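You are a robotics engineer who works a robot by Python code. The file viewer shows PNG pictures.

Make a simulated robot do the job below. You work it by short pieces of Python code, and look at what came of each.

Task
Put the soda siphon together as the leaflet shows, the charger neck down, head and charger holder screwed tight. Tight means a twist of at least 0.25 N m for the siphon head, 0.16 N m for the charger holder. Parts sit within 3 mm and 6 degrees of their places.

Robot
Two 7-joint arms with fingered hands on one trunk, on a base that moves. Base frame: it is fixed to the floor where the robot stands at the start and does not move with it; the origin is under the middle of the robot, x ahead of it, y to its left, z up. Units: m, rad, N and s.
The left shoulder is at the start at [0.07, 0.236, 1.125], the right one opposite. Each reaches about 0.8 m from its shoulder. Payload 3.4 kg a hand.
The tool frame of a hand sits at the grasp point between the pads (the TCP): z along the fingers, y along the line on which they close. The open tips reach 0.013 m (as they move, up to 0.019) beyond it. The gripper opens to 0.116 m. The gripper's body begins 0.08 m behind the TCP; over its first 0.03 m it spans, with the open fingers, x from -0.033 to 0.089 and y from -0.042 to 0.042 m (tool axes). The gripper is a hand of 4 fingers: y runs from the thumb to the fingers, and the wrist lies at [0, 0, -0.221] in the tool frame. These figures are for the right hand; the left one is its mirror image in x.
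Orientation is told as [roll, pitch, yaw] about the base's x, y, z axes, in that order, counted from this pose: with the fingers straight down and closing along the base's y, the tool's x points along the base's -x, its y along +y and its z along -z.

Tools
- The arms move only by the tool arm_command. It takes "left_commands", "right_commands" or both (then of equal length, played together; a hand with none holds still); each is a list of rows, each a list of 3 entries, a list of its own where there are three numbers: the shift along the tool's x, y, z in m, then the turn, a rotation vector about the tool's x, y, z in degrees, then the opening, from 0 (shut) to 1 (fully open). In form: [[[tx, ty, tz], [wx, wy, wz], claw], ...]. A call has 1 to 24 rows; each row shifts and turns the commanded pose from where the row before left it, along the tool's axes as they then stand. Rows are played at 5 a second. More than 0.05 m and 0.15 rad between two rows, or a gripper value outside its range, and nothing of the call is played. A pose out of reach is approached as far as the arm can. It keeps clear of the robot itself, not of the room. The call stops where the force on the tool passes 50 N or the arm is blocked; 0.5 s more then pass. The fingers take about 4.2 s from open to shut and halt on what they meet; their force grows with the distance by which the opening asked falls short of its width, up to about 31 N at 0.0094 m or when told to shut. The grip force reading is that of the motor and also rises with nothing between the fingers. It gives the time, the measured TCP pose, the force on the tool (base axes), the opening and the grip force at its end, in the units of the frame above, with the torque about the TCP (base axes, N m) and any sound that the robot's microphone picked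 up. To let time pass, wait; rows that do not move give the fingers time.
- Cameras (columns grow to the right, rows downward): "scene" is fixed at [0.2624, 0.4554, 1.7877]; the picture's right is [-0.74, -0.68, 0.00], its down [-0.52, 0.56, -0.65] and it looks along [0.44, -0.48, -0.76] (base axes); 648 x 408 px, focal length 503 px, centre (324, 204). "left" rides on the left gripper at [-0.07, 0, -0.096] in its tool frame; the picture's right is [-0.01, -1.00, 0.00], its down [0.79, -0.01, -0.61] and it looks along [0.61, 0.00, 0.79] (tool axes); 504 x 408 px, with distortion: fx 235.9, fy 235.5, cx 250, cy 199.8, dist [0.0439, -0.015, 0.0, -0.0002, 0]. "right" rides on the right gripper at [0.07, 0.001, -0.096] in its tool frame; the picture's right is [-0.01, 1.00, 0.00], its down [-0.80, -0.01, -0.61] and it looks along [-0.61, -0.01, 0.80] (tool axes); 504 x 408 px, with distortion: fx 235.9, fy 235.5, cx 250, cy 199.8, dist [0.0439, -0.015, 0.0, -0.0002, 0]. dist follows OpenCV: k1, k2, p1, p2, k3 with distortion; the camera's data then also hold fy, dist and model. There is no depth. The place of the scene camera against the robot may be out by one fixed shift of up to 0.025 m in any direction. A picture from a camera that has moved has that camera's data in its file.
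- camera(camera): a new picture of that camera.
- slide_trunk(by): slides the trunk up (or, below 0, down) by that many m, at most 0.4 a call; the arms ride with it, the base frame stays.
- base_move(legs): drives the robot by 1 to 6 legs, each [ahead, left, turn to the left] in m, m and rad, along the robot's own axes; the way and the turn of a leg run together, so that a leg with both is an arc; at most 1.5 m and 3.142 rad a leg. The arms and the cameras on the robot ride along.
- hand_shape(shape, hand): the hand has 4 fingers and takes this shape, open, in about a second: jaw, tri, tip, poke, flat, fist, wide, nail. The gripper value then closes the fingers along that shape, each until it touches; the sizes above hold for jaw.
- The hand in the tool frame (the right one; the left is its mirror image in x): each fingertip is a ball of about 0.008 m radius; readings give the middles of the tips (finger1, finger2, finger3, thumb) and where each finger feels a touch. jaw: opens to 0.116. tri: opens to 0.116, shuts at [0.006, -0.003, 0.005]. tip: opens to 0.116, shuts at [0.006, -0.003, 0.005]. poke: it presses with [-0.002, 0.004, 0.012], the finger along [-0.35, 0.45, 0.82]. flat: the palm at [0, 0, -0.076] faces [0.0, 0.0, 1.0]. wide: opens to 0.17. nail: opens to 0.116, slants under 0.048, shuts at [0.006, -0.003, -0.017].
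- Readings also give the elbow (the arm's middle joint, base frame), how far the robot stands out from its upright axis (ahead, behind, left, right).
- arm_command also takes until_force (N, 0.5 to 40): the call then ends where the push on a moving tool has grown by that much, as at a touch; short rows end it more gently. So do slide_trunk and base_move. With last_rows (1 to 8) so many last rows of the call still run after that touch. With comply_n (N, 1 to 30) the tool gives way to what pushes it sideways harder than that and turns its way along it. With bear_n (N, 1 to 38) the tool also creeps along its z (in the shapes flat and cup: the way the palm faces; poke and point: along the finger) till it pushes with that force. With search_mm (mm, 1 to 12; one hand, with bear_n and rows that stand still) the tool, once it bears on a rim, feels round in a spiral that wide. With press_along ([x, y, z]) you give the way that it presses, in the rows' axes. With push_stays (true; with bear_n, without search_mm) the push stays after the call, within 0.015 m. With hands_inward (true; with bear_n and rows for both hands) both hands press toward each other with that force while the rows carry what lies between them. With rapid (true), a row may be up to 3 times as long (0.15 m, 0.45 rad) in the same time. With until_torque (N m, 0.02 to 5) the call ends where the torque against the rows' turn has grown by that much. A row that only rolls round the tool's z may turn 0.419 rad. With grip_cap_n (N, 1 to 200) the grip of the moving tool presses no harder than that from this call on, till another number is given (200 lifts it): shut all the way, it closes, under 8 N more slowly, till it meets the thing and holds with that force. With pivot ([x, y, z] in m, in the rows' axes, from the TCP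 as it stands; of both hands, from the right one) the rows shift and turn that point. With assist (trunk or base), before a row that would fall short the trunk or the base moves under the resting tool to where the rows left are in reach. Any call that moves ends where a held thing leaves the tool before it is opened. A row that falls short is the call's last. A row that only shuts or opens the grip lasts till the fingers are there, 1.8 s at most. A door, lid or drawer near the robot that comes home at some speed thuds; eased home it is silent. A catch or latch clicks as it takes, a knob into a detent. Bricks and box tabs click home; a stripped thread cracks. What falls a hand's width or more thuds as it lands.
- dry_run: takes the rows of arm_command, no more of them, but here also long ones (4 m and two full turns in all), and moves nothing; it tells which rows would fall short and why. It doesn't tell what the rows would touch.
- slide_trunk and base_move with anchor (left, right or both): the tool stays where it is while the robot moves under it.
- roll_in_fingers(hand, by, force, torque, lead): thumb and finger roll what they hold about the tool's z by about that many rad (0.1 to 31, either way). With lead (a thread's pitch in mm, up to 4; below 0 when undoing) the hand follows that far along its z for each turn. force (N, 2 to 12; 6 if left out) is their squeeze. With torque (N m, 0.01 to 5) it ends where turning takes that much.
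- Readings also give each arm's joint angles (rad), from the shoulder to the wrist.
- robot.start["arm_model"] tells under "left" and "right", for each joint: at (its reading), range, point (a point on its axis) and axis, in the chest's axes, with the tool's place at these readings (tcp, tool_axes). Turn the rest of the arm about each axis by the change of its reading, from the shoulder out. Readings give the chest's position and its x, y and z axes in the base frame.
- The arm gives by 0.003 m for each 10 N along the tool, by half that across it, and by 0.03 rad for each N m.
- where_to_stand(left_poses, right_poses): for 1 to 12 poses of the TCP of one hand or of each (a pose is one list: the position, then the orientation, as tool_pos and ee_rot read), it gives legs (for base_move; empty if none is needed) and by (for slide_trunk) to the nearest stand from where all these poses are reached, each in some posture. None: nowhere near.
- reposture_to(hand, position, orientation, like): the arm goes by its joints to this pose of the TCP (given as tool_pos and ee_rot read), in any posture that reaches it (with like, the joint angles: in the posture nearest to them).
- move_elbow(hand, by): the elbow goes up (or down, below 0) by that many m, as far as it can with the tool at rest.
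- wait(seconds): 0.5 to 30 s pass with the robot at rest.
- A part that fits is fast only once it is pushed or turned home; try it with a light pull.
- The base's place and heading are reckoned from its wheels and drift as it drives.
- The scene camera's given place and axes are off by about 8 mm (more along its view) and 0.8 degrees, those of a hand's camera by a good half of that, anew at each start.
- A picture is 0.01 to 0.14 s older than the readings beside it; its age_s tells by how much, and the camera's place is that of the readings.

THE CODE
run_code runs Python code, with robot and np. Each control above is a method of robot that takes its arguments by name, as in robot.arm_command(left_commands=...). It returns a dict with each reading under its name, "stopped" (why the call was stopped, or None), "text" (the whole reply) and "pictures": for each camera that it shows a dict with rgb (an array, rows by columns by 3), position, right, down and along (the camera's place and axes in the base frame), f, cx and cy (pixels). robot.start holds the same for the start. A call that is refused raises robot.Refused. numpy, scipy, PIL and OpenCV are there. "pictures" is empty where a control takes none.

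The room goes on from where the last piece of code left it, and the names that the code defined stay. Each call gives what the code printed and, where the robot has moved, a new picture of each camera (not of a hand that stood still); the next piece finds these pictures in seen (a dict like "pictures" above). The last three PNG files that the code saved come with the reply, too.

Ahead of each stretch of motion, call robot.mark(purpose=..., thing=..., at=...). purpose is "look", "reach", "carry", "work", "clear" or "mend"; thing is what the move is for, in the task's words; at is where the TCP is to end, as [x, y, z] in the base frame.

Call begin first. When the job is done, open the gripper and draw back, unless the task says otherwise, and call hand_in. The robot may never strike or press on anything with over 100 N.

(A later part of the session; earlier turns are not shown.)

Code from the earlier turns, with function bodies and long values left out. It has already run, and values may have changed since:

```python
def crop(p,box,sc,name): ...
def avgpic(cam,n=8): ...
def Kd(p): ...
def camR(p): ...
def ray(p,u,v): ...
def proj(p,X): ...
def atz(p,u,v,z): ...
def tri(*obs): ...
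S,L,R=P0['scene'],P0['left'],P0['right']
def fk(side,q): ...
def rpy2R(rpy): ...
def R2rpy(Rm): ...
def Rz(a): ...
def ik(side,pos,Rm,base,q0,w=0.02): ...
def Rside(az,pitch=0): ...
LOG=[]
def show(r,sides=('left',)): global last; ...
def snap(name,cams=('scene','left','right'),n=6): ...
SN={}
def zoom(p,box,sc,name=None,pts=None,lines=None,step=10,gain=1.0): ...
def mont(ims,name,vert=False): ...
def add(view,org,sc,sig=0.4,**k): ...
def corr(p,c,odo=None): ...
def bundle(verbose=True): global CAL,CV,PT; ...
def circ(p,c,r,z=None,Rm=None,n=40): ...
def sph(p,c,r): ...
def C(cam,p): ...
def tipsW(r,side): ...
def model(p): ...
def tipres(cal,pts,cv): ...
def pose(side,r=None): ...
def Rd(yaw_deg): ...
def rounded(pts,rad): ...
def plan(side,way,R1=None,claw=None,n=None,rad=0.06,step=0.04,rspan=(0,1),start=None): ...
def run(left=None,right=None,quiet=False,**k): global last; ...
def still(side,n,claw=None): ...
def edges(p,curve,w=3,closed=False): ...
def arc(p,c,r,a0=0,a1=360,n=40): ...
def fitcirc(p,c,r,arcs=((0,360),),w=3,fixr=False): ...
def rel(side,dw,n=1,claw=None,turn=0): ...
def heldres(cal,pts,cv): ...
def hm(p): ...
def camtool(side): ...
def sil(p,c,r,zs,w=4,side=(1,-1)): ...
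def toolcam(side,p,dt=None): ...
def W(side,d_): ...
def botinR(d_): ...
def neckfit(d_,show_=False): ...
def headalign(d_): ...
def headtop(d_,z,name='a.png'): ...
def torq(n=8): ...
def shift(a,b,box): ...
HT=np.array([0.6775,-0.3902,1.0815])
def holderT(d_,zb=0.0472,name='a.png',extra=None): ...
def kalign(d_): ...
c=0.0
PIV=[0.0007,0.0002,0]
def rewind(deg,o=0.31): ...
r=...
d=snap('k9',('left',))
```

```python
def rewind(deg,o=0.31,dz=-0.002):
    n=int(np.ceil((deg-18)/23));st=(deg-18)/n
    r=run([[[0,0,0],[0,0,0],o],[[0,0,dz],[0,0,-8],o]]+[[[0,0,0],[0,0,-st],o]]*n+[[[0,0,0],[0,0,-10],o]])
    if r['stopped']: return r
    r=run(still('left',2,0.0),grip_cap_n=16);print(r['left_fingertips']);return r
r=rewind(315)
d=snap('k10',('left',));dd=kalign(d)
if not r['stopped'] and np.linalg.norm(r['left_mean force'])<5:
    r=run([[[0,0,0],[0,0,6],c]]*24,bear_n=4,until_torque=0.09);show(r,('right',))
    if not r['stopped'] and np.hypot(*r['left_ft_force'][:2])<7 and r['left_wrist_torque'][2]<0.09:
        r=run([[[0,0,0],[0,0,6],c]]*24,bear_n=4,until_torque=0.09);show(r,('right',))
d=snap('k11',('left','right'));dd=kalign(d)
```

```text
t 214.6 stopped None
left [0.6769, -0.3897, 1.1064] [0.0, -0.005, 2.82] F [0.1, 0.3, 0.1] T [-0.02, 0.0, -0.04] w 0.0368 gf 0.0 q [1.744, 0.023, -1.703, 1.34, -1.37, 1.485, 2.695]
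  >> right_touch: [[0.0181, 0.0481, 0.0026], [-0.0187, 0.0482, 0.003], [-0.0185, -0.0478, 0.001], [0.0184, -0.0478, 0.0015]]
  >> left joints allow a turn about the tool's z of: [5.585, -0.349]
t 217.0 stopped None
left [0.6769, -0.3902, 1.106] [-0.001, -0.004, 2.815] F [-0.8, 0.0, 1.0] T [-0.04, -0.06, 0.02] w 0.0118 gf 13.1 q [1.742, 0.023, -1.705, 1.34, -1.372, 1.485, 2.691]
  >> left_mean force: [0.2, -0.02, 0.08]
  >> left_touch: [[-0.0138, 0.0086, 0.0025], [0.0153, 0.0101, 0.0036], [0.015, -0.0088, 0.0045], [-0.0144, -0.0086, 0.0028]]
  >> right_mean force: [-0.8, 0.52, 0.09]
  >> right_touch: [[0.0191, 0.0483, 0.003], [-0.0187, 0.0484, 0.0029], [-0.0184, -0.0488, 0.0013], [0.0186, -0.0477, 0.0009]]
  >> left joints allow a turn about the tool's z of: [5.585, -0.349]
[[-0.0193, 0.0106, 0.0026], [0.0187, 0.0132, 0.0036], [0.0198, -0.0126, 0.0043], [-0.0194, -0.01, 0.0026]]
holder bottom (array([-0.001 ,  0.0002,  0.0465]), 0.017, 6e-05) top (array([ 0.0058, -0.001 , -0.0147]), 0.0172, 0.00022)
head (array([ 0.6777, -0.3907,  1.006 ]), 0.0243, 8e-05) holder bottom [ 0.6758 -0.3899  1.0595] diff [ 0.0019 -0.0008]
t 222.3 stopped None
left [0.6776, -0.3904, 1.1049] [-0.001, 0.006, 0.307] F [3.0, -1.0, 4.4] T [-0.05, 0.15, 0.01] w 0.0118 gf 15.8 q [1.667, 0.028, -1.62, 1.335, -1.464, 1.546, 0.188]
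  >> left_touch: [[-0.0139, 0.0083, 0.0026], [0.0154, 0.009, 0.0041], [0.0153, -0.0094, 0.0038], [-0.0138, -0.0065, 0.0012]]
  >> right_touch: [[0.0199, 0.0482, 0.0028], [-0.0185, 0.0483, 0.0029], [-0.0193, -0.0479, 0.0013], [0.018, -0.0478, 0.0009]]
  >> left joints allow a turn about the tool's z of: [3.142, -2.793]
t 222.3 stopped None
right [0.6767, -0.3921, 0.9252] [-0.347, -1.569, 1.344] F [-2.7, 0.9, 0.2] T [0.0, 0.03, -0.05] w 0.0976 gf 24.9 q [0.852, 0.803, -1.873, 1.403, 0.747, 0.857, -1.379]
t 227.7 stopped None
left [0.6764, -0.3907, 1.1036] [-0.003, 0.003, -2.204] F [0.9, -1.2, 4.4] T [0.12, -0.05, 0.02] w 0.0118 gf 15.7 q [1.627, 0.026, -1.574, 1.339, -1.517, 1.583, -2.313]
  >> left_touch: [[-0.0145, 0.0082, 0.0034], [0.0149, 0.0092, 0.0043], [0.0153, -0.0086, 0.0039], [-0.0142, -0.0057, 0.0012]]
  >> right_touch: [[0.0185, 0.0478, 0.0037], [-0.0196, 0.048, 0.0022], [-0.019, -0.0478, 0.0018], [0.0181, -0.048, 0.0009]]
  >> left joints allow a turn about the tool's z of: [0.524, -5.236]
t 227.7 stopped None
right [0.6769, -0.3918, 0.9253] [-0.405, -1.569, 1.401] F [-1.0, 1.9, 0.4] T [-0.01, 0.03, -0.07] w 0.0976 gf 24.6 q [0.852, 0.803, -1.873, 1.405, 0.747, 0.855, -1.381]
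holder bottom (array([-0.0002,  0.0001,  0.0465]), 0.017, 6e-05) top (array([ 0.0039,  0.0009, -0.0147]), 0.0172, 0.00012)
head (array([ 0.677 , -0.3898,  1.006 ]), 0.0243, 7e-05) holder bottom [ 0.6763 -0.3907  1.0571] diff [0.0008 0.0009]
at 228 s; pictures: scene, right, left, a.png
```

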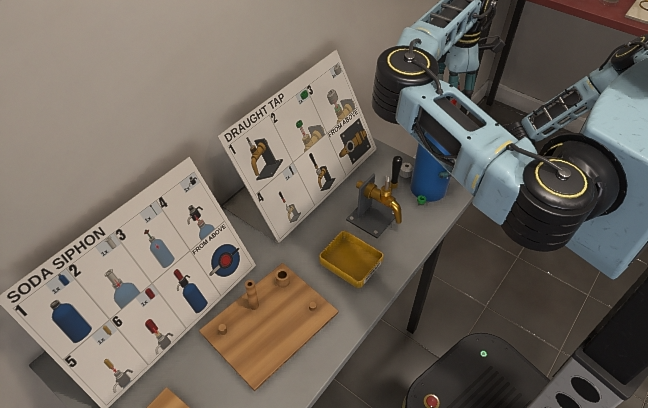

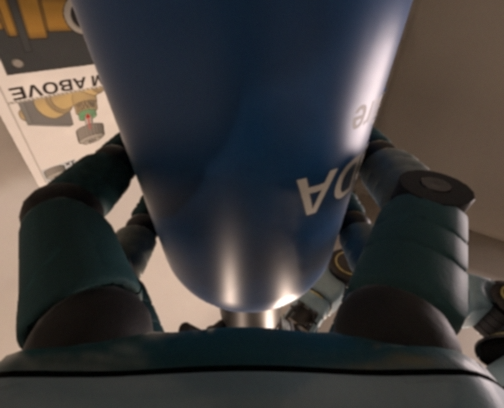

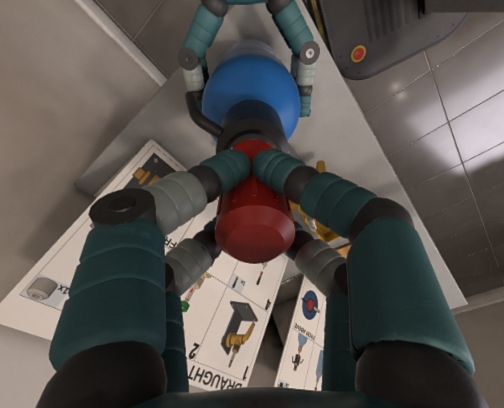

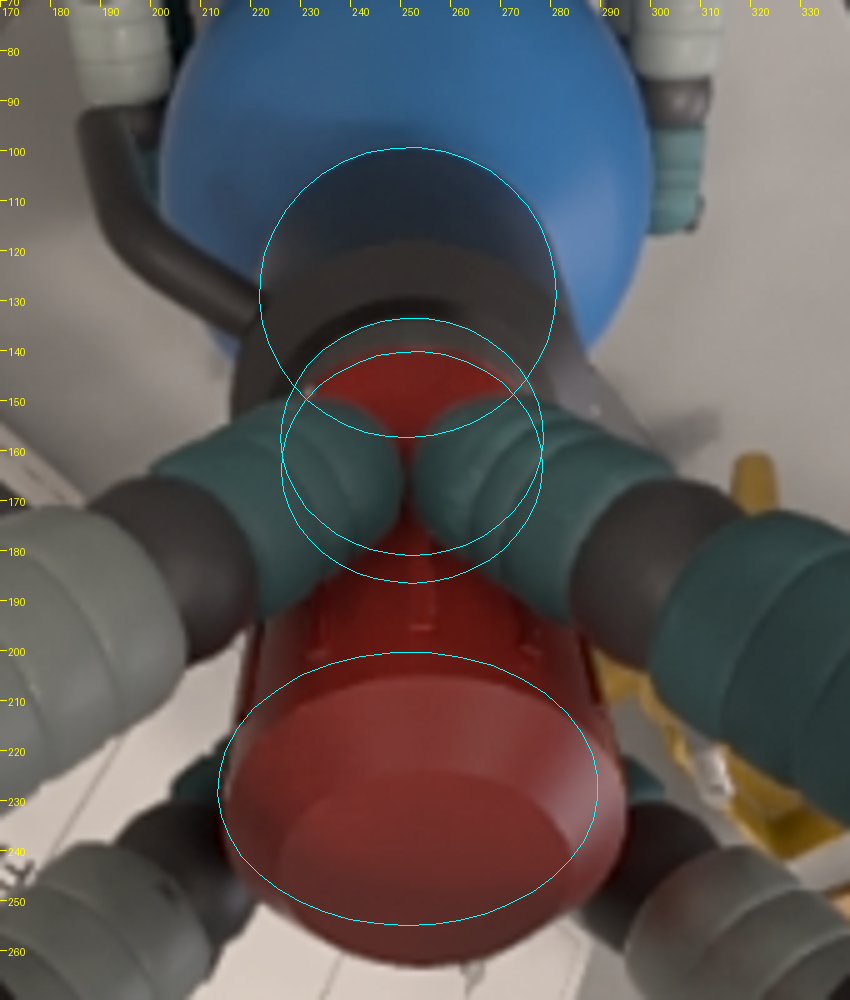

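```python
ims=[]
for k,v0 in [('k2',230),('k3',232),('k6',233),('k7',233),('k8',240),('k9',240),('k10',243),('k11',244)]:
    q=toolcam('left',SN[k]['left']);r_=SN[k]['r']
    c_=atz(q,256 if k=='k2' else 253.5,v0,-0.02)
    f=fitcirc(q,c_,0.012,arcs=((100,260),(-15,15)),w=4)
    zc=q['position'][2]; zt=zc+(-0.02-zc)*0.012/f[1]; za=zc+(-0.02-zc)*(0-q['position'][0])/(f[0][0]-q['position'][0])
    qw=W('left',SN[k]);tp,Rt=pose('left',r_);yk=np.degrees(r_['left_ee_rot'][2])
    hx=np.nan
    if k not in('k2','k3'):
        f2=fitcirc(qw,HT-[0,0,0.0755],0.0243,arcs=((yk-35,yk+60),),w=5,fixr=True);hx=(Rt.T@(np.r_[f2[0][:2],1.13]-tp))[0]
    zb=zc+(-0.02-zc)*(hx-q['position'][0])/(f[0][0]-q['position'][0])
    print(k,proj(q,f[0]).round(1),f[1:], 'tcp',tp[2],'top by size',round(tp[2]-zt,4),'on tool axis',round(tp[2]-za,4),'head x',round(hx,4),'on head axis',round(tp[2]-zb,4))
    if k not in('k2','k3'): ims.append(zoom(q,(225,110,280,160),9,gain=1.6))
mont(ims[:3],'a.png');mont(ims[3:],'b.png')
```

```text
k2 [256.6 231.4] (np.float64(0.01189), 7e-05) tcp 0.8552 top by size 0.8745 on tool axis 0.8745 head x nan on head axis nan
k3 [250.6 234.9] (np.float64(0.01281), 0.00014) tcp 0.8543 top by size 0.8788 on tool axis 0.8757 head x nan on head axis nan
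k6 [253.7 234.7] (np.float64(0.01225), 5e-05) tcp 1.1134 top by size 1.1349 on tool axis 1.1346 head x -0.0002 on head axis 1.1348
k7 [254. 235.] (np.float64(0.0123), 6e-05) tcp 1.1114 top by size 1.1331 on tool axis 1.1328 head x -0.0004 on head axis 1.1332
k8 [252.7 240.3] (np.float64(0.01266), 4e-05) tcp 1.1083 top by size 1.132 on tool axis 1.1327 head x 0.0002 on head axis 1.1326
k9 [253.2 241.1] (np.float64(0.01277), 7e-05) tcp 1.1063 top by size 1.1306 on tool axis 1.1311 head x 0.0001 on head axis 1.1311
k10 [253.7 242.9] (np.float64(0.01291), 1e-05) tcp 1.106 top by size 1.131 on tool axis 1.1318 head x 0.0008 on head axis 1.131
k11 [255.  245.3] (np.float64(0.01303), 7e-05) tcp 1.1036 top by size 1.1292 on tool axis 1.1307 head x 0.0012 on head axis 1.1296
at 228 s; pictures: a.png, b.png
```

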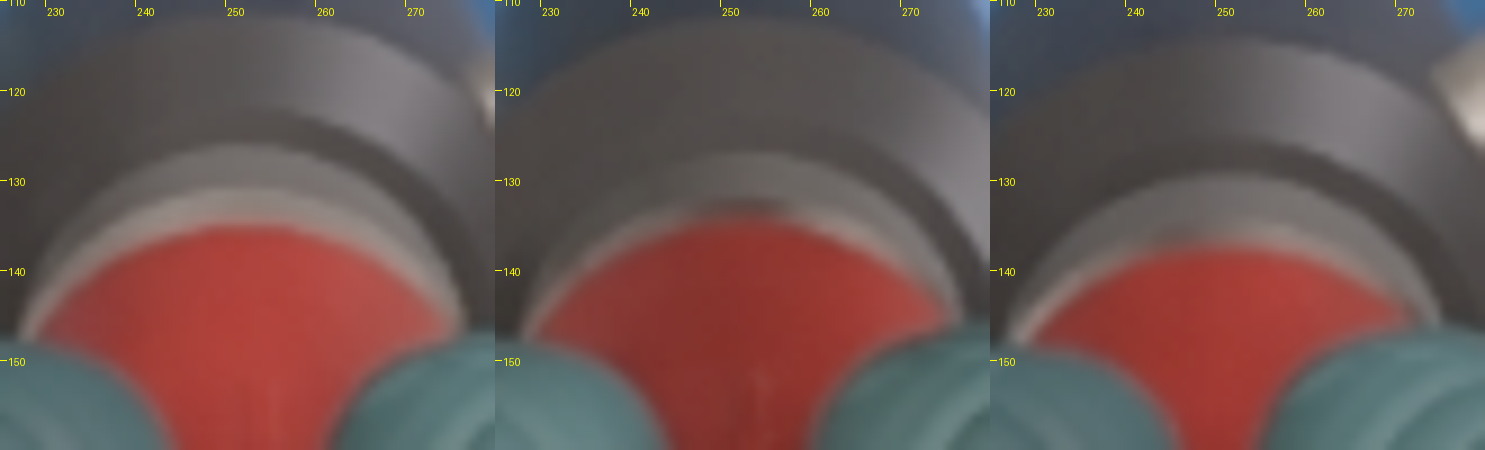

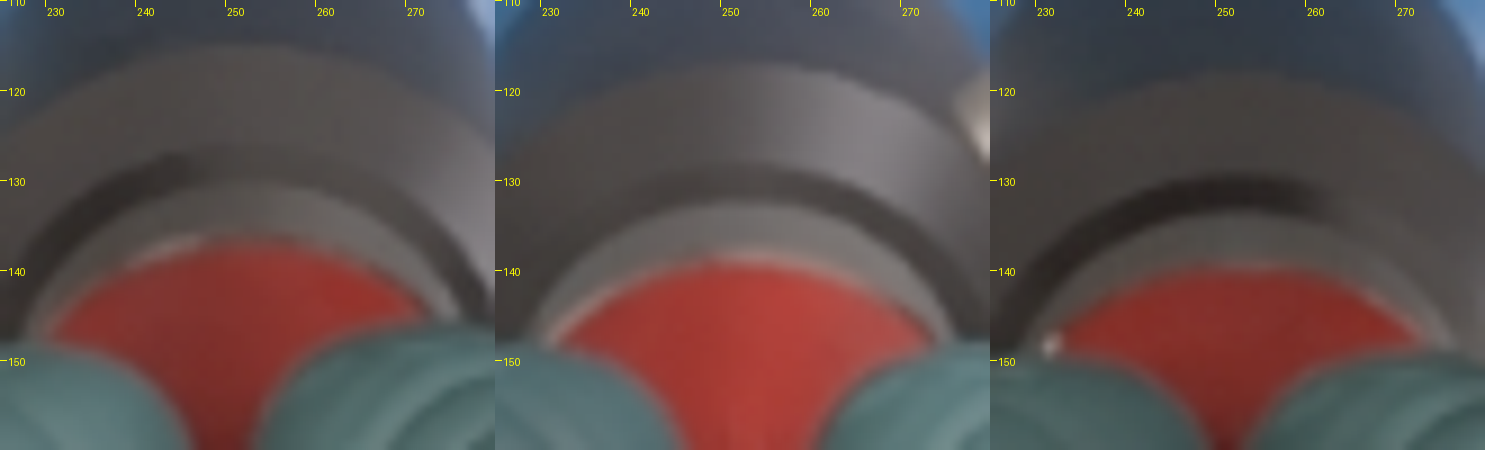

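```python
r=rewind(270,dz=-0.005)
d=snap('k12',('left',))
if not r['stopped'] and np.linalg.norm(r['left_mean force'])<5:
    r=run([[[0,0,0],[0,0,6],c]]*24,bear_n=3,until_torque=0.09);show(r,('right',))
    if not r['stopped'] and np.hypot(*r['left_ft_force'][:2])<7 and r['left_wrist_torque'][2]<0.09:
        r=run([[[0,0,0],[0,0,4.5],c]]*24,bear_n=3,until_torque=0.09);show(r,('right',))
d=snap('k13',('left','right'))
zoom(d['left'],(160,70,350,270),5,'a.png',gain=1.3)
```

```text
t 232.5 stopped None
left [0.6771, -0.3904, 1.1063] [-0.006, -0.004, 2.507] F [0.6, 0.0, 0.1] T [0.0, -0.02, -0.01] w 0.0357 gf 0.0 q [1.709, 0.023, -1.663, 1.339, -1.419, 1.52, 2.391]
  >> right_touch: [[0.0193, 0.0485, 0.003], [-0.0189, 0.0473, 0.0034], [-0.0189, -0.0482, 0.0008], [0.0176, -0.0479, 0.001]]
  >> left joints allow a turn about the tool's z of: [5.236, -0.873]
t 235.0 stopped None
left [0.6773, -0.3898, 1.1062] [-0.005, -0.001, 2.506] F [-0.7, -0.3, -0.4] T [-0.08, -0.09, 0.0] w 0.0066 gf 15.4 q [1.709, 0.024, -1.665, 1.344, -1.422, 1.517, 2.393]
  >> left_mean force: [0.21, 0.23, 0.05]
  >> left_touch: [[-0.0142, 0.0088, 0.0033], [0.0156, 0.0096, 0.0037], [0.0148, -0.0084, 0.0039], [-0.0148, -0.0028, 0.0019]]
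  >> right_mean force: [-0.27, -0.13, 0.25]
  >> right_touch: [[0.0192, 0.0476, 0.0031], [-0.019, 0.0473, 0.0022], [-0.0192, -0.0479, 0.0009], [0.0191, -0.0488, 0.0007]]
  >> left joints allow a turn about the tool's z of: [5.236, -0.698]
[[-0.0186, 0.0095, 0.0033], [0.0183, 0.0132, 0.0041], [0.0187, -0.0124, 0.0043], [-0.0197, -0.0037, 0.0034]]
t 240.6 stopped stopped in row 24 (left hand): the torque grew by the amount asked; the commanded pose is now the measured one
left [0.6776, -0.3918, 1.1052] [-0.002, 0.005, 0.017] F [2.7, -0.7, 0.4] T [-0.02, 0.06, 0.04] w 0.0062 gf 16.1 q [1.648, 0.031, -1.595, 1.34, -1.489, 1.562, -0.096]
  >> left_touch: [[-0.0135, 0.0077, 0.003], [0.0145, 0.0094, 0.0045], [0.0145, -0.0095, 0.0039], [-0.0149, -0.0029, 0.0019]]
  >> right_touch: [[0.0192, 0.0485, 0.0025], [-0.019, 0.0483, 0.0028], [-0.0187, -0.0483, 0.0009], [0.0187, -0.0482, 0.0014]]
  >> left joints allow a turn about the tool's z of: [2.793, -3.142]
  >> stopped in row 24 (left hand): the torque grew by the amount asked; the commanded pose is now the measured one
t 240.6 stopped stopped in row 24 (left hand): the torque grew by the amount asked; the commanded pose is now the measured one
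right [0.6765, -0.3919, 0.9255] [-1.492, -1.566, 2.483] F [-1.8, 1.3, -0.2] T [-0.04, -0.09, -0.05] w 0.0976 gf 25.0 q [0.848, 0.805, -1.869, 1.41, 0.749, 0.853, -1.389]
at 241 s; pictures: scene, right, left, a.png
```

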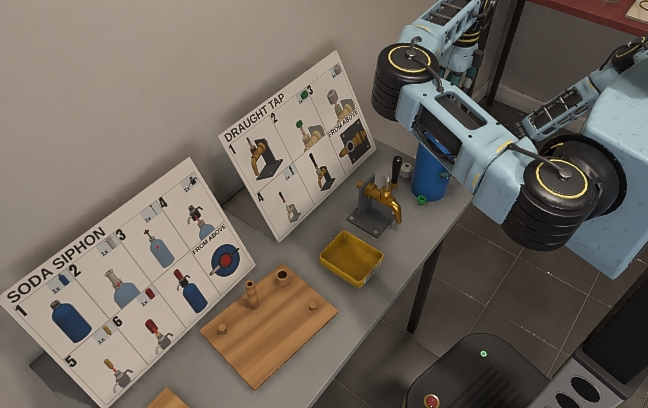

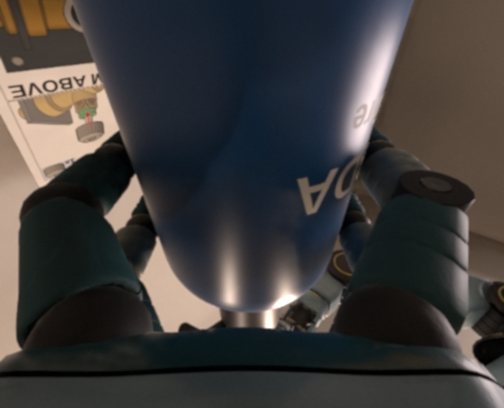

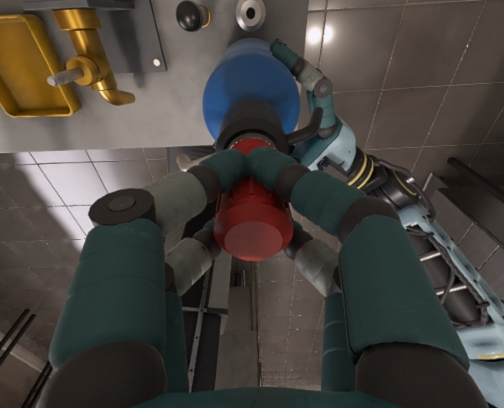

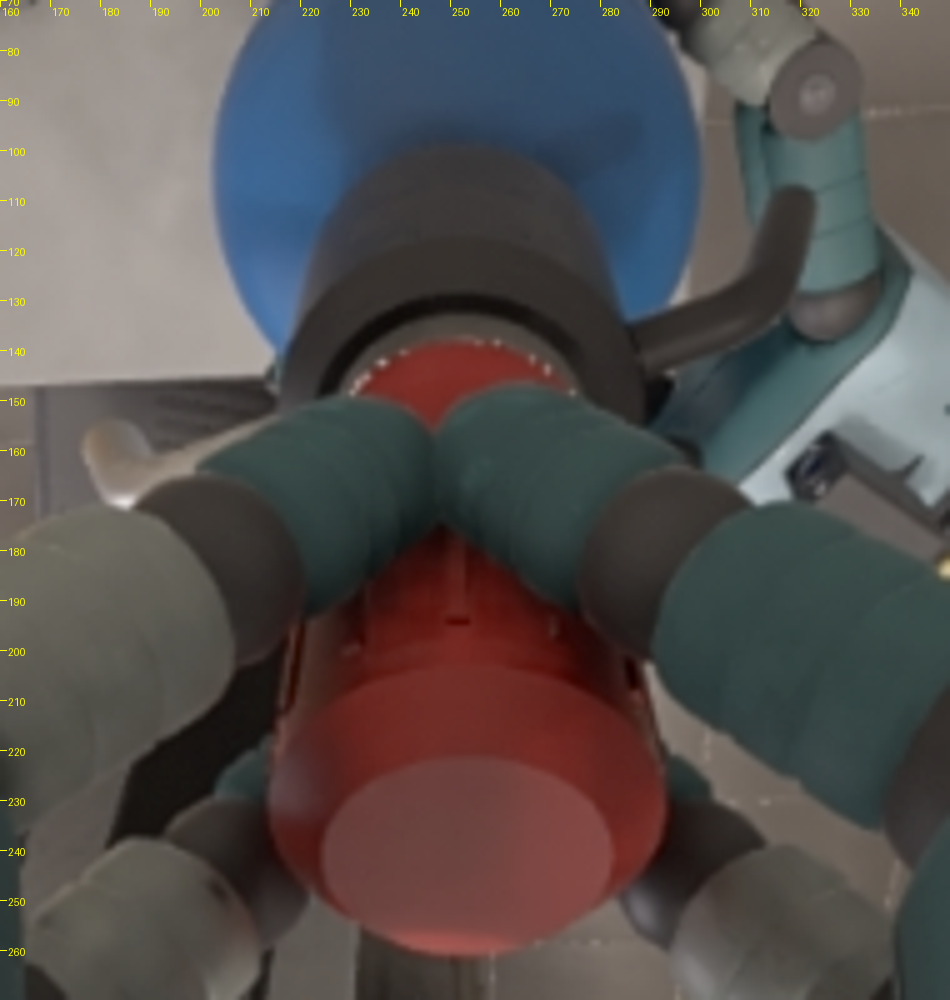

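```python
for i in range(5):
    r=run([[[0,0,0],[0,0,0.85],c]]*3,bear_n=3,until_torque=0.27);print('  right T',r['right_wrist_torque'])
    if r['stopped'] or r['left_wrist_torque'][2]>=0.245: break
r=robot.wait(seconds=0.5);show(r,('left','right'))
d=snap('k14',('left','right'))
zoom(d['left'],(160,70,350,270),5,'a.png',gain=1.3)
```

```text
t 241.6 stopped None
left [0.6776, -0.3923, 1.1048] [-0.002, 0.009, -0.022] F [2.4, -1.9, 3.2] T [-0.02, 0.1, 0.12] w 0.0062 gf 16.0 q [1.646, 0.028, -1.595, 1.332, -1.487, 1.566, -0.14]
  >> left_touch: [[-0.0136, 0.0078, 0.0028], [0.0149, 0.0093, 0.004], [0.0151, -0.0087, 0.004], [-0.0152, -0.0033, 0.0023]]
  >> right_touch: [[0.0194, 0.0482, 0.003], [-0.019, 0.0476, 0.0028], [-0.019, -0.0484, 0.001], [0.0189, -0.0482, 0.0016]]
  >> left joints allow a turn about the tool's z of: [2.793, -3.142]
  right T [0.0, -0.06, -0.14]
t 242.5 stopped None
left [0.6779, -0.3922, 1.1048] [-0.001, 0.007, -0.058] F [1.4, -0.7, 1.2] T [-0.07, 0.11, 0.16] w 0.0061 gf 16.4 q [1.646, 0.028, -1.595, 1.333, -1.487, 1.566, -0.176]
  >> left_touch: [[-0.0138, 0.0087, 0.0033], [0.015, 0.0095, 0.0033], [0.0158, -0.0092, 0.0043], [-0.0157, -0.0028, 0.0019]]
  >> right_touch: [[0.0185, 0.0473, 0.0029], [-0.019, 0.0481, 0.0025], [-0.0193, -0.0479, 0.0015], [0.019, -0.0484, 0.0004]]
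  >> left joints allow a turn about the tool's z of: [2.793, -3.142]
  right T [-0.03, -0.07, -0.17]
t 243.4 stopped None
left [0.6777, -0.3922, 1.1047] [0.001, 0.006, -0.105] F [1.6, -0.8, 2.2] T [0.03, 0.13, 0.18] w 0.0058 gf 16.3 q [1.646, 0.026, -1.595, 1.333, -1.491, 1.567, -0.22]
  >> left_touch: [[-0.0155, 0.0078, 0.0033], [0.0151, 0.0095, 0.0049], [0.0136, -0.0096, 0.0055], [-0.016, -0.0024, 0.0012]]
  >> right_touch: [[0.0191, 0.0482, 0.0035], [-0.0196, 0.0476, 0.0031], [-0.0196, -0.048, 0.0007], [0.0184, -0.0484, 0.0008]]
  >> left joints allow a turn about the tool's z of: [2.618, -3.316]
  right T [-0.01, -0.01, -0.14]
t 244.4 stopped None
left [0.6768, -0.3902, 1.1045] [-0.005, 0.003, -0.154] F [0.1, 0.1, 1.7] T [0.03, 0.08, 0.16] w 0.0057 gf 16.1 q [1.644, 0.033, -1.593, 1.342, -1.492, 1.562, -0.267]
  >> left_touch: [[-0.0146, 0.007, 0.0029], [0.0153, 0.0078, 0.0042], [0.014, -0.0103, 0.0043], [-0.0154, -0.0035, -0.0013]]
  >> right_touch: [[0.0191, 0.0476, 0.0031], [-0.019, 0.0483, 0.0031], [-0.0186, -0.0475, 0.0009], [0.0187, -0.0478, 0.0019]]
  >> left joints allow a turn about the tool's z of: [2.618, -3.316]
  right T [0.06, 0.05, -0.14]
t 245.4 stopped None
left [0.6765, -0.39, 1.1044] [-0.004, 0.003, -0.201] F [0.1, 0.8, 1.9] T [0.03, 0.1, 0.18] w 0.0056 gf 15.6 q [1.642, 0.033, -1.592, 1.346, -1.494, 1.564, -0.311]
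  >> left_touch: [[-0.0151, 0.0067, 0.0034], [0.0152, 0.0066, 0.0041], [0.014, -0.0101, 0.0034], [-0.0164, -0.0039, -0.0009]]
  >> right_touch: [[0.019, 0.0484, 0.0026], [-0.0187, 0.0478, 0.0032], [-0.019, -0.0476, 0.0005], [0.0176, -0.0478, 0.0011]]
  >> left joints allow a turn about the tool's z of: [2.618, -3.316]
  right T [0.04, 0.02, -0.19]
t 245.9 stopped None
left [0.6766, -0.39, 1.1044] [-0.006, 0.005, -0.201] F [0.3, 1.6, 2.4] T [0.04, 0.12, 0.19] w 0.0056 gf 15.4 q [1.642, 0.033, -1.592, 1.344, -1.494, 1.564, -0.312]
right [0.6766, -0.3922, 0.9253] [-1.522, -1.569, 2.511] F [1.3, -1.8, 0.7] T [0.04, 0.03, -0.18] w 0.0976 gf 25.0 q [0.846, 0.806, -1.868, 1.41, 0.752, 0.853, -1.389]
at 246 s; pictures: scene, left, a.png
```

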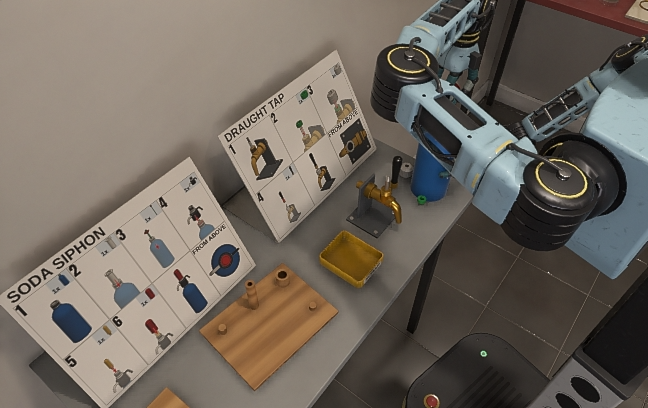

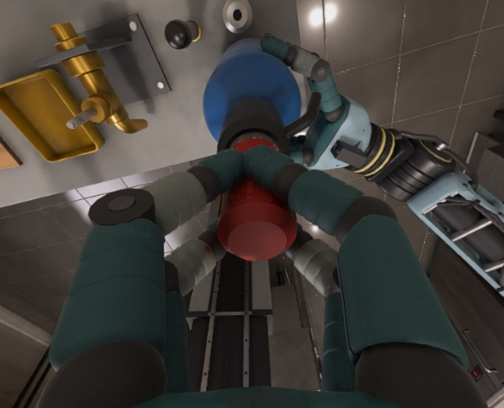

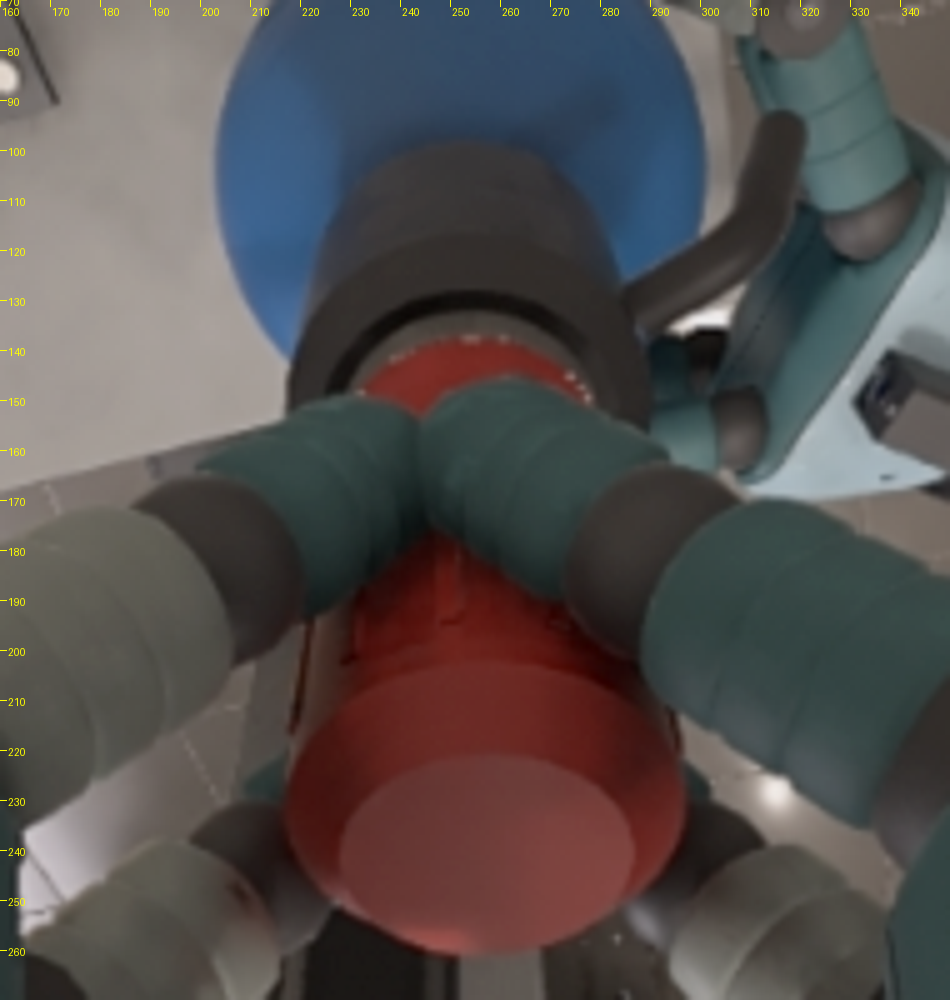

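```python
r=run(still('left',3,0.0),grip_cap_n=30);print(r['left_fingertips'])
for i in range(3):
    r=run([[[0,0,0],[0,0,0.85],c]]*3,bear_n=2,until_torque=0.17);print('  right T',r['right_wrist_torque'],r['left_fingertips'])
    if r['stopped'] or r['left_wrist_torque'][2]>=0.25: break
d=snap('k15',('left','right'))
zoom(d['left'],(160,70,350,270),5,'a.png',gain=1.3)
```

```text
t 246.6 stopped None
left [0.6782, -0.3894, 1.1027] [0.0, 0.009, -0.204] F [0.5, 1.6, 0.4] T [0.16, 0.24, 0.06] w 0.006 gf 30.1 q [1.641, 0.031, -1.593, 1.34, -1.492, 1.566, -0.318]
  >> left_mean force: [0.11, 0.98, 0.6]
  >> left_touch: [[-0.0145, 0.0057, 0.0022], [0.0148, 0.0053, 0.0038], [0.0149, -0.0092, 0.0044], [-0.0162, -0.0038, -0.004]]
  >> right_mean force: [0.57, -1.03, 0.34]
  >> right_touch: [[0.0192, 0.0485, 0.0039], [-0.019, 0.048, 0.0034], [-0.0195, -0.0488, 0.0004], [0.0177, -0.0483, 0.0014]]
  >> left joints allow a turn about the tool's z of: [2.618, -3.316]
[[-0.0191, 0.0079, 0.0021], [0.0189, 0.0085, 0.0034], [0.0193, -0.0108, 0.0046], [-0.0204, 0.0002, 0.0003]]
t 247.8 stopped None
left [0.6786, -0.3892, 1.1024] [0.001, 0.015, -0.241] F [-0.3, 2.4, 2.0] T [0.25, 0.28, 0.17] w 0.0054 gf 30.0 q [1.639, 0.028, -1.593, 1.33, -1.489, 1.571, -0.361]
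  >> left_touch: [[-0.0153, 0.006, 0.0018], [0.0153, 0.0058, 0.0031], [0.0151, -0.0086, 0.0047], [-0.0164, -0.0047, -0.0056]]
  >> right_touch: [[0.0192, 0.048, 0.0031], [-0.0195, 0.0478, 0.0032], [-0.0194, -0.0483, 0.0006], [0.0178, -0.0478, 0.0013]]
  >> left joints allow a turn about the tool's z of: [2.618, -3.316]
  right T [0.07, 0.07, -0.15] [[-0.0191, 0.0079, 0.0021], [0.0198, 0.0082, 0.003], [0.0193, -0.0108, 0.0046], [-0.0213, 0.0014, -0.0001]]
t 248.8 stopped None
left [0.6774, -0.3894, 1.1024] [0.001, 0.016, -0.286] F [-1.4, 3.2, 1.5] T [0.25, 0.3, 0.2] w 0.0055 gf 29.7 q [1.639, 0.024, -1.592, 1.325, -1.489, 1.573, -0.407]
  >> left_touch: [[-0.0142, 0.0067, 0.0025], [0.0158, 0.0059, 0.0019], [0.0153, -0.0088, 0.004], [-0.0163, -0.004, -0.0057]]
  >> right_touch: [[0.0198, 0.0477, 0.0027], [-0.0192, 0.0472, 0.0035], [-0.0193, -0.0479, 0.0008], [0.0185, -0.0483, 0.0013]]
  >> left joints allow a turn about the tool's z of: [2.443, -3.491]
  right T [0.09, 0.08, -0.18] [[-0.0191, 0.0079, 0.0021], [0.0198, 0.0082, 0.003], [0.0193, -0.0108, 0.0046], [-0.0203, 0.0009, -0.0008]]
t 249.7 stopped None
left [0.6772, -0.3896, 1.1024] [0.0, 0.011, -0.329] F [-0.7, 2.1, 0.8] T [0.25, 0.31, 0.23] w 0.0054 gf 30.1 q [1.639, 0.024, -1.592, 1.328, -1.492, 1.573, -0.447]
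  >> left_touch: [[-0.0148, 0.0053, 0.0025], [0.0151, 0.0064, 0.0016], [0.0146, -0.0091, 0.0049], [-0.0159, -0.0051, -0.0073]]
  >> right_touch: [[0.0187, 0.048, 0.0034], [-0.0193, 0.048, 0.0034], [-0.0191, -0.0485, 0.0007], [0.0183, -0.0482, 0.0013]]
  >> left joints allow a turn about the tool's z of: [2.443, -3.491]
  right T [0.04, 0.05, -0.21] [[-0.0191, 0.0079, 0.0021], [0.0188, 0.008, 0.0022], [0.0193, -0.0108, 0.0046], [-0.0208, 0.0025, -0.001]]
at 250 s; pictures: scene, left, a.png
```

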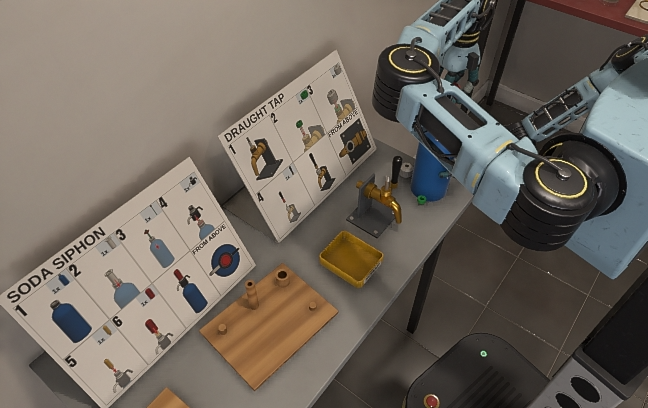

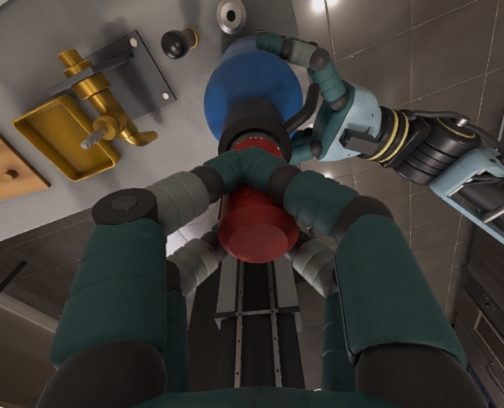

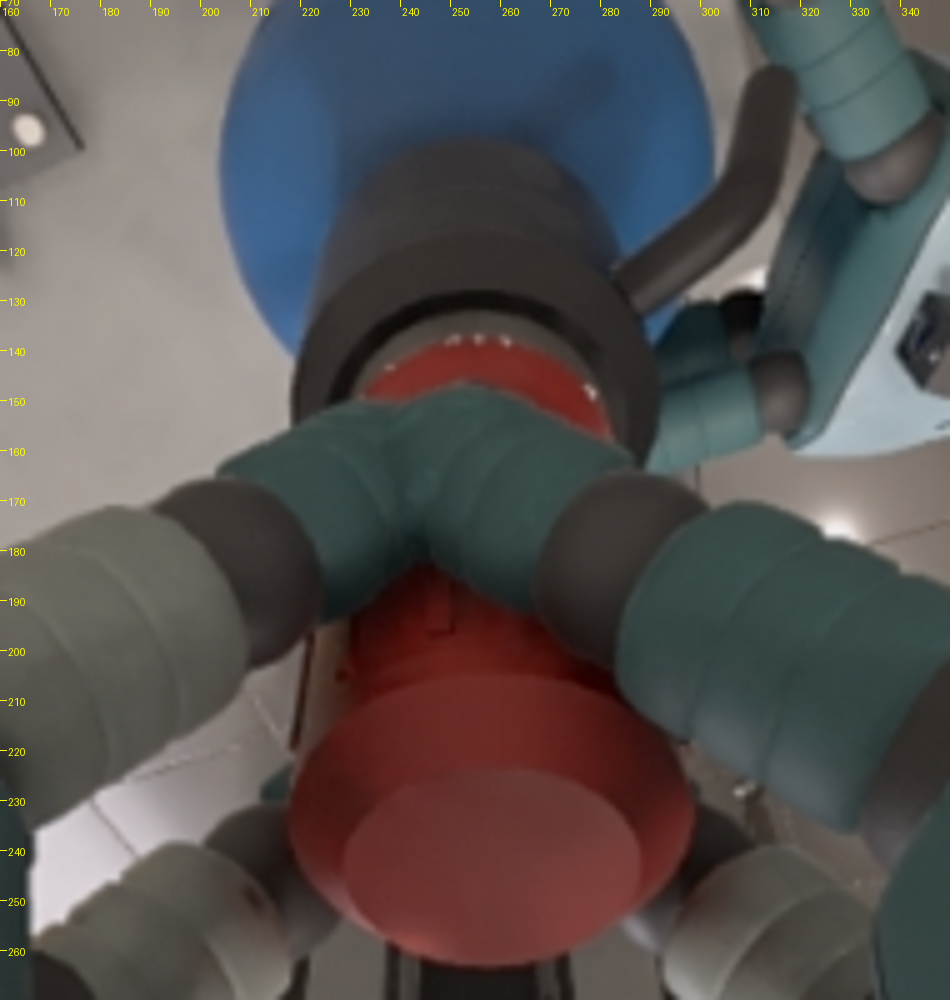

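```python
r=run([[[0,0,0],[0,0,0.9],c]]*3,bear_n=2,until_torque=0.12);print('  right T',r['right_wrist_torque'])
robot.mark(purpose='clear',thing='charger holder',at=[0.62,-0.22,1.22])
r=run(still('left',2,0.45),grip_cap_n=200);print(r['left_fingertips']);show(r,('right',))
d=snap('k16',('left','right'))
zoom(d['left'],(140,50,370,280),4.5,'a.png',gain=1.3)
print([ln for t in LOG for ln in t.split('\n') if 'sound' in ln.lower() or 'crack' in ln.lower() or 'thud' in ln.lower() or 'click' in ln.lower()])
```

```text
t 251.0 stopped None
left [0.6767, -0.3909, 1.1032] [0.004, 0.013, -0.378] F [-0.3, 1.6, 2.0] T [0.26, 0.3, 0.26] w 0.0056 gf 29.7 q [1.639, 0.024, -1.593, 1.33, -1.494, 1.576, -0.496]
  >> left_touch: [[-0.0154, 0.0056, 0.0015], [0.0155, 0.0053, 0.0019], [0.0155, -0.0084, 0.0039], [-0.0158, -0.0044, -0.0084]]
  >> right_touch: [[0.0196, 0.0483, 0.0038], [-0.0185, 0.0479, 0.0032], [-0.0187, -0.0482, 0.0001], [0.0178, -0.0476, 0.0017]]
  >> left joints allow a turn about the tool's z of: [2.443, -3.491]
  right T [0.0, -0.04, -0.26]
t 252.4 stopped None
left [0.6769, -0.3903, 1.1012] [0.001, 0.001, -0.386] F [-0.6, 0.1, 0.1] T [-0.02, 0.0, 0.02] w 0.0538 gf 0.1 q [1.639, 0.03, -1.593, 1.344, -1.501, 1.564, -0.497]
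  >> left_mean force: [0.11, 0.99, 1.26]
  >> right_mean force: [-0.1, -1.85, 0.05]
  >> right_touch: [[0.0194, 0.0487, 0.0026], [-0.0194, 0.0473, 0.0027], [-0.0197, -0.0478, 0.0014], [0.0173, -0.0487, 0.0007]]
  >> left joints allow a turn about the tool's z of: [2.443, -3.491]
[[-0.019, 0.0351, 0.0043], [0.0191, 0.0348, 0.0043], [0.0186, -0.0347, 0.004], [-0.0183, -0.0342, 0.0049]]
t 252.4 stopped None
right [0.6754, -0.3933, 0.9244] [-0.985, -1.571, 1.981] F [0.0, -0.6, -0.1] T [0.05, 0.09, 0.0] w 0.0976 gf 24.6 q [0.85, 0.805, -1.871, 1.408, 0.749, 0.855, -1.384]
[]
at 252 s; pictures: scene, right, left, a.png
```

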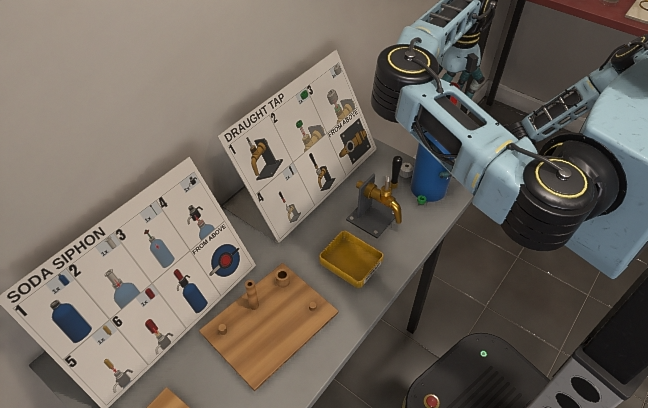

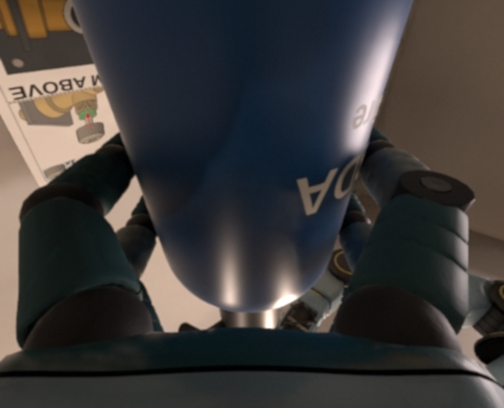

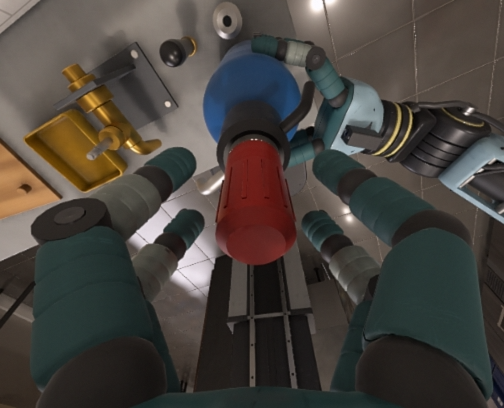

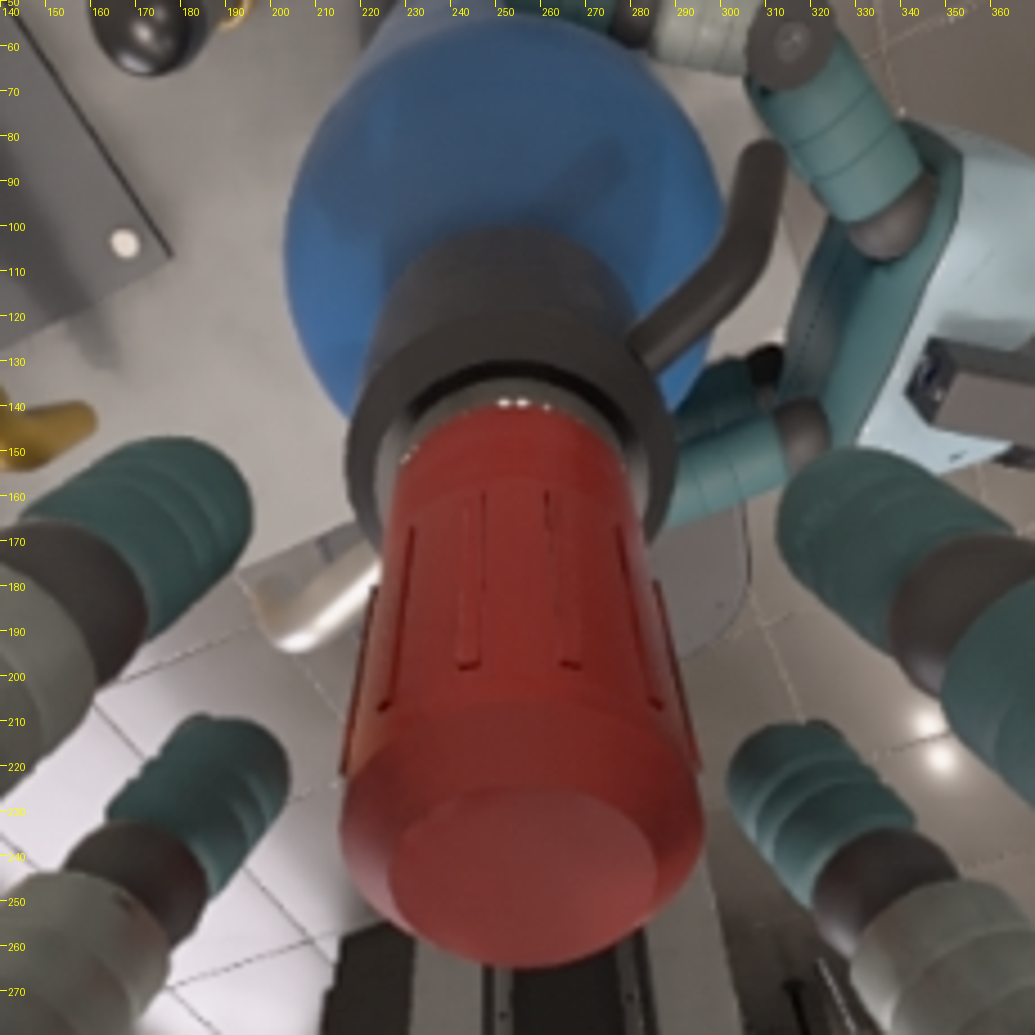

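```python
tr,Rr=pose('right');back=tr-0.16*Rr[:,2]+[0,0,0.02]
robot.mark(purpose='clear',thing='soda siphon',at=back.tolist())
r=run(right=still('right',2,1.0),grip_cap_n=200);print(r['right_fingertips'])
if r['right_grip_width']>0.113:
    tp,Rt=pose('left')
    rl=plan('left',[tp+[0,0,0.11],(0.72,-0.10,1.22)],claw=1.0,n=13,rad=0.05)
    rr=plan('right',[back],n=13)
    t=robot.dry_run(left_commands=rl,right_commands=rr)['text'];print(t)
    if t.startswith('every'): r=run(rl,rr)
d=snap('end')
mont([zoom(S,(340,70,490,230),5),zoom(d['scene'],(340,70,490,230),5)],'a.png')
zoom(d['right'],(170,40,330,250),5).rotate(180).save('b.png')
```

```text
t 253.8 stopped None
right [0.6755, -0.393, 0.9247] [-1.538, -1.568, 2.532] F [0.1, 0.4, -0.8] T [0.01, -0.02, 0.03] w 0.1156 gf 0.1 q [0.85, 0.805, -1.871, 1.408, 0.747, 0.855, -1.386]
  >> left_mean force: [0.11, 0.34, 0.02]
  >> right_mean force: [-0.11, 0.03, -0.66]
  >> right joints allow a turn about the tool's z of: [4.538, -2.618]
[[0.0185, 0.0655, 0.0047], [-0.0193, 0.0656, 0.0051], [-0.0185, -0.0648, 0.0056], [0.0182, -0.0659, 0.0049]]
every row is in reach
left fingertips at the last pose, as now bent (base frame): [[0.752, -0.075, 1.215], [0.716, -0.061, 1.215], [0.69, -0.125, 1.216], [0.724, -0.139, 1.214]]
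right fingertips at the last pose, as now bent (base frame): [[0.536, -0.487, 0.926], [0.536, -0.487, 0.964], [0.646, -0.558, 0.965], [0.647, -0.559, 0.928]]
t 257.0 stopped None
left [0.72, -0.0982, 1.2198] [-0.001, 0.001, -0.386] F [0.2, 0.4, -0.7] T [-0.02, 0.03, 0.0] w 0.1154 gf 0.1 q [1.756, 0.922, -1.377, 1.808, -1.375, 1.871, -0.883]
right [0.5883, -0.5271, 0.9451] [-1.265, -1.567, 2.26] F [0.1, -0.2, -0.4] T [0.02, -0.03, -0.04] w 0.1156 gf 0.1 q [0.85, 1.185, -1.96, 1.501, 0.576, 1.129, -1.288]
  >> left joints allow a turn about the tool's z of: [2.094, -3.84]
  >> right joints allow a turn about the tool's z of: [4.363, -1.745]
at 257 s; pictures: scene, right, left, a.png, b.png
```

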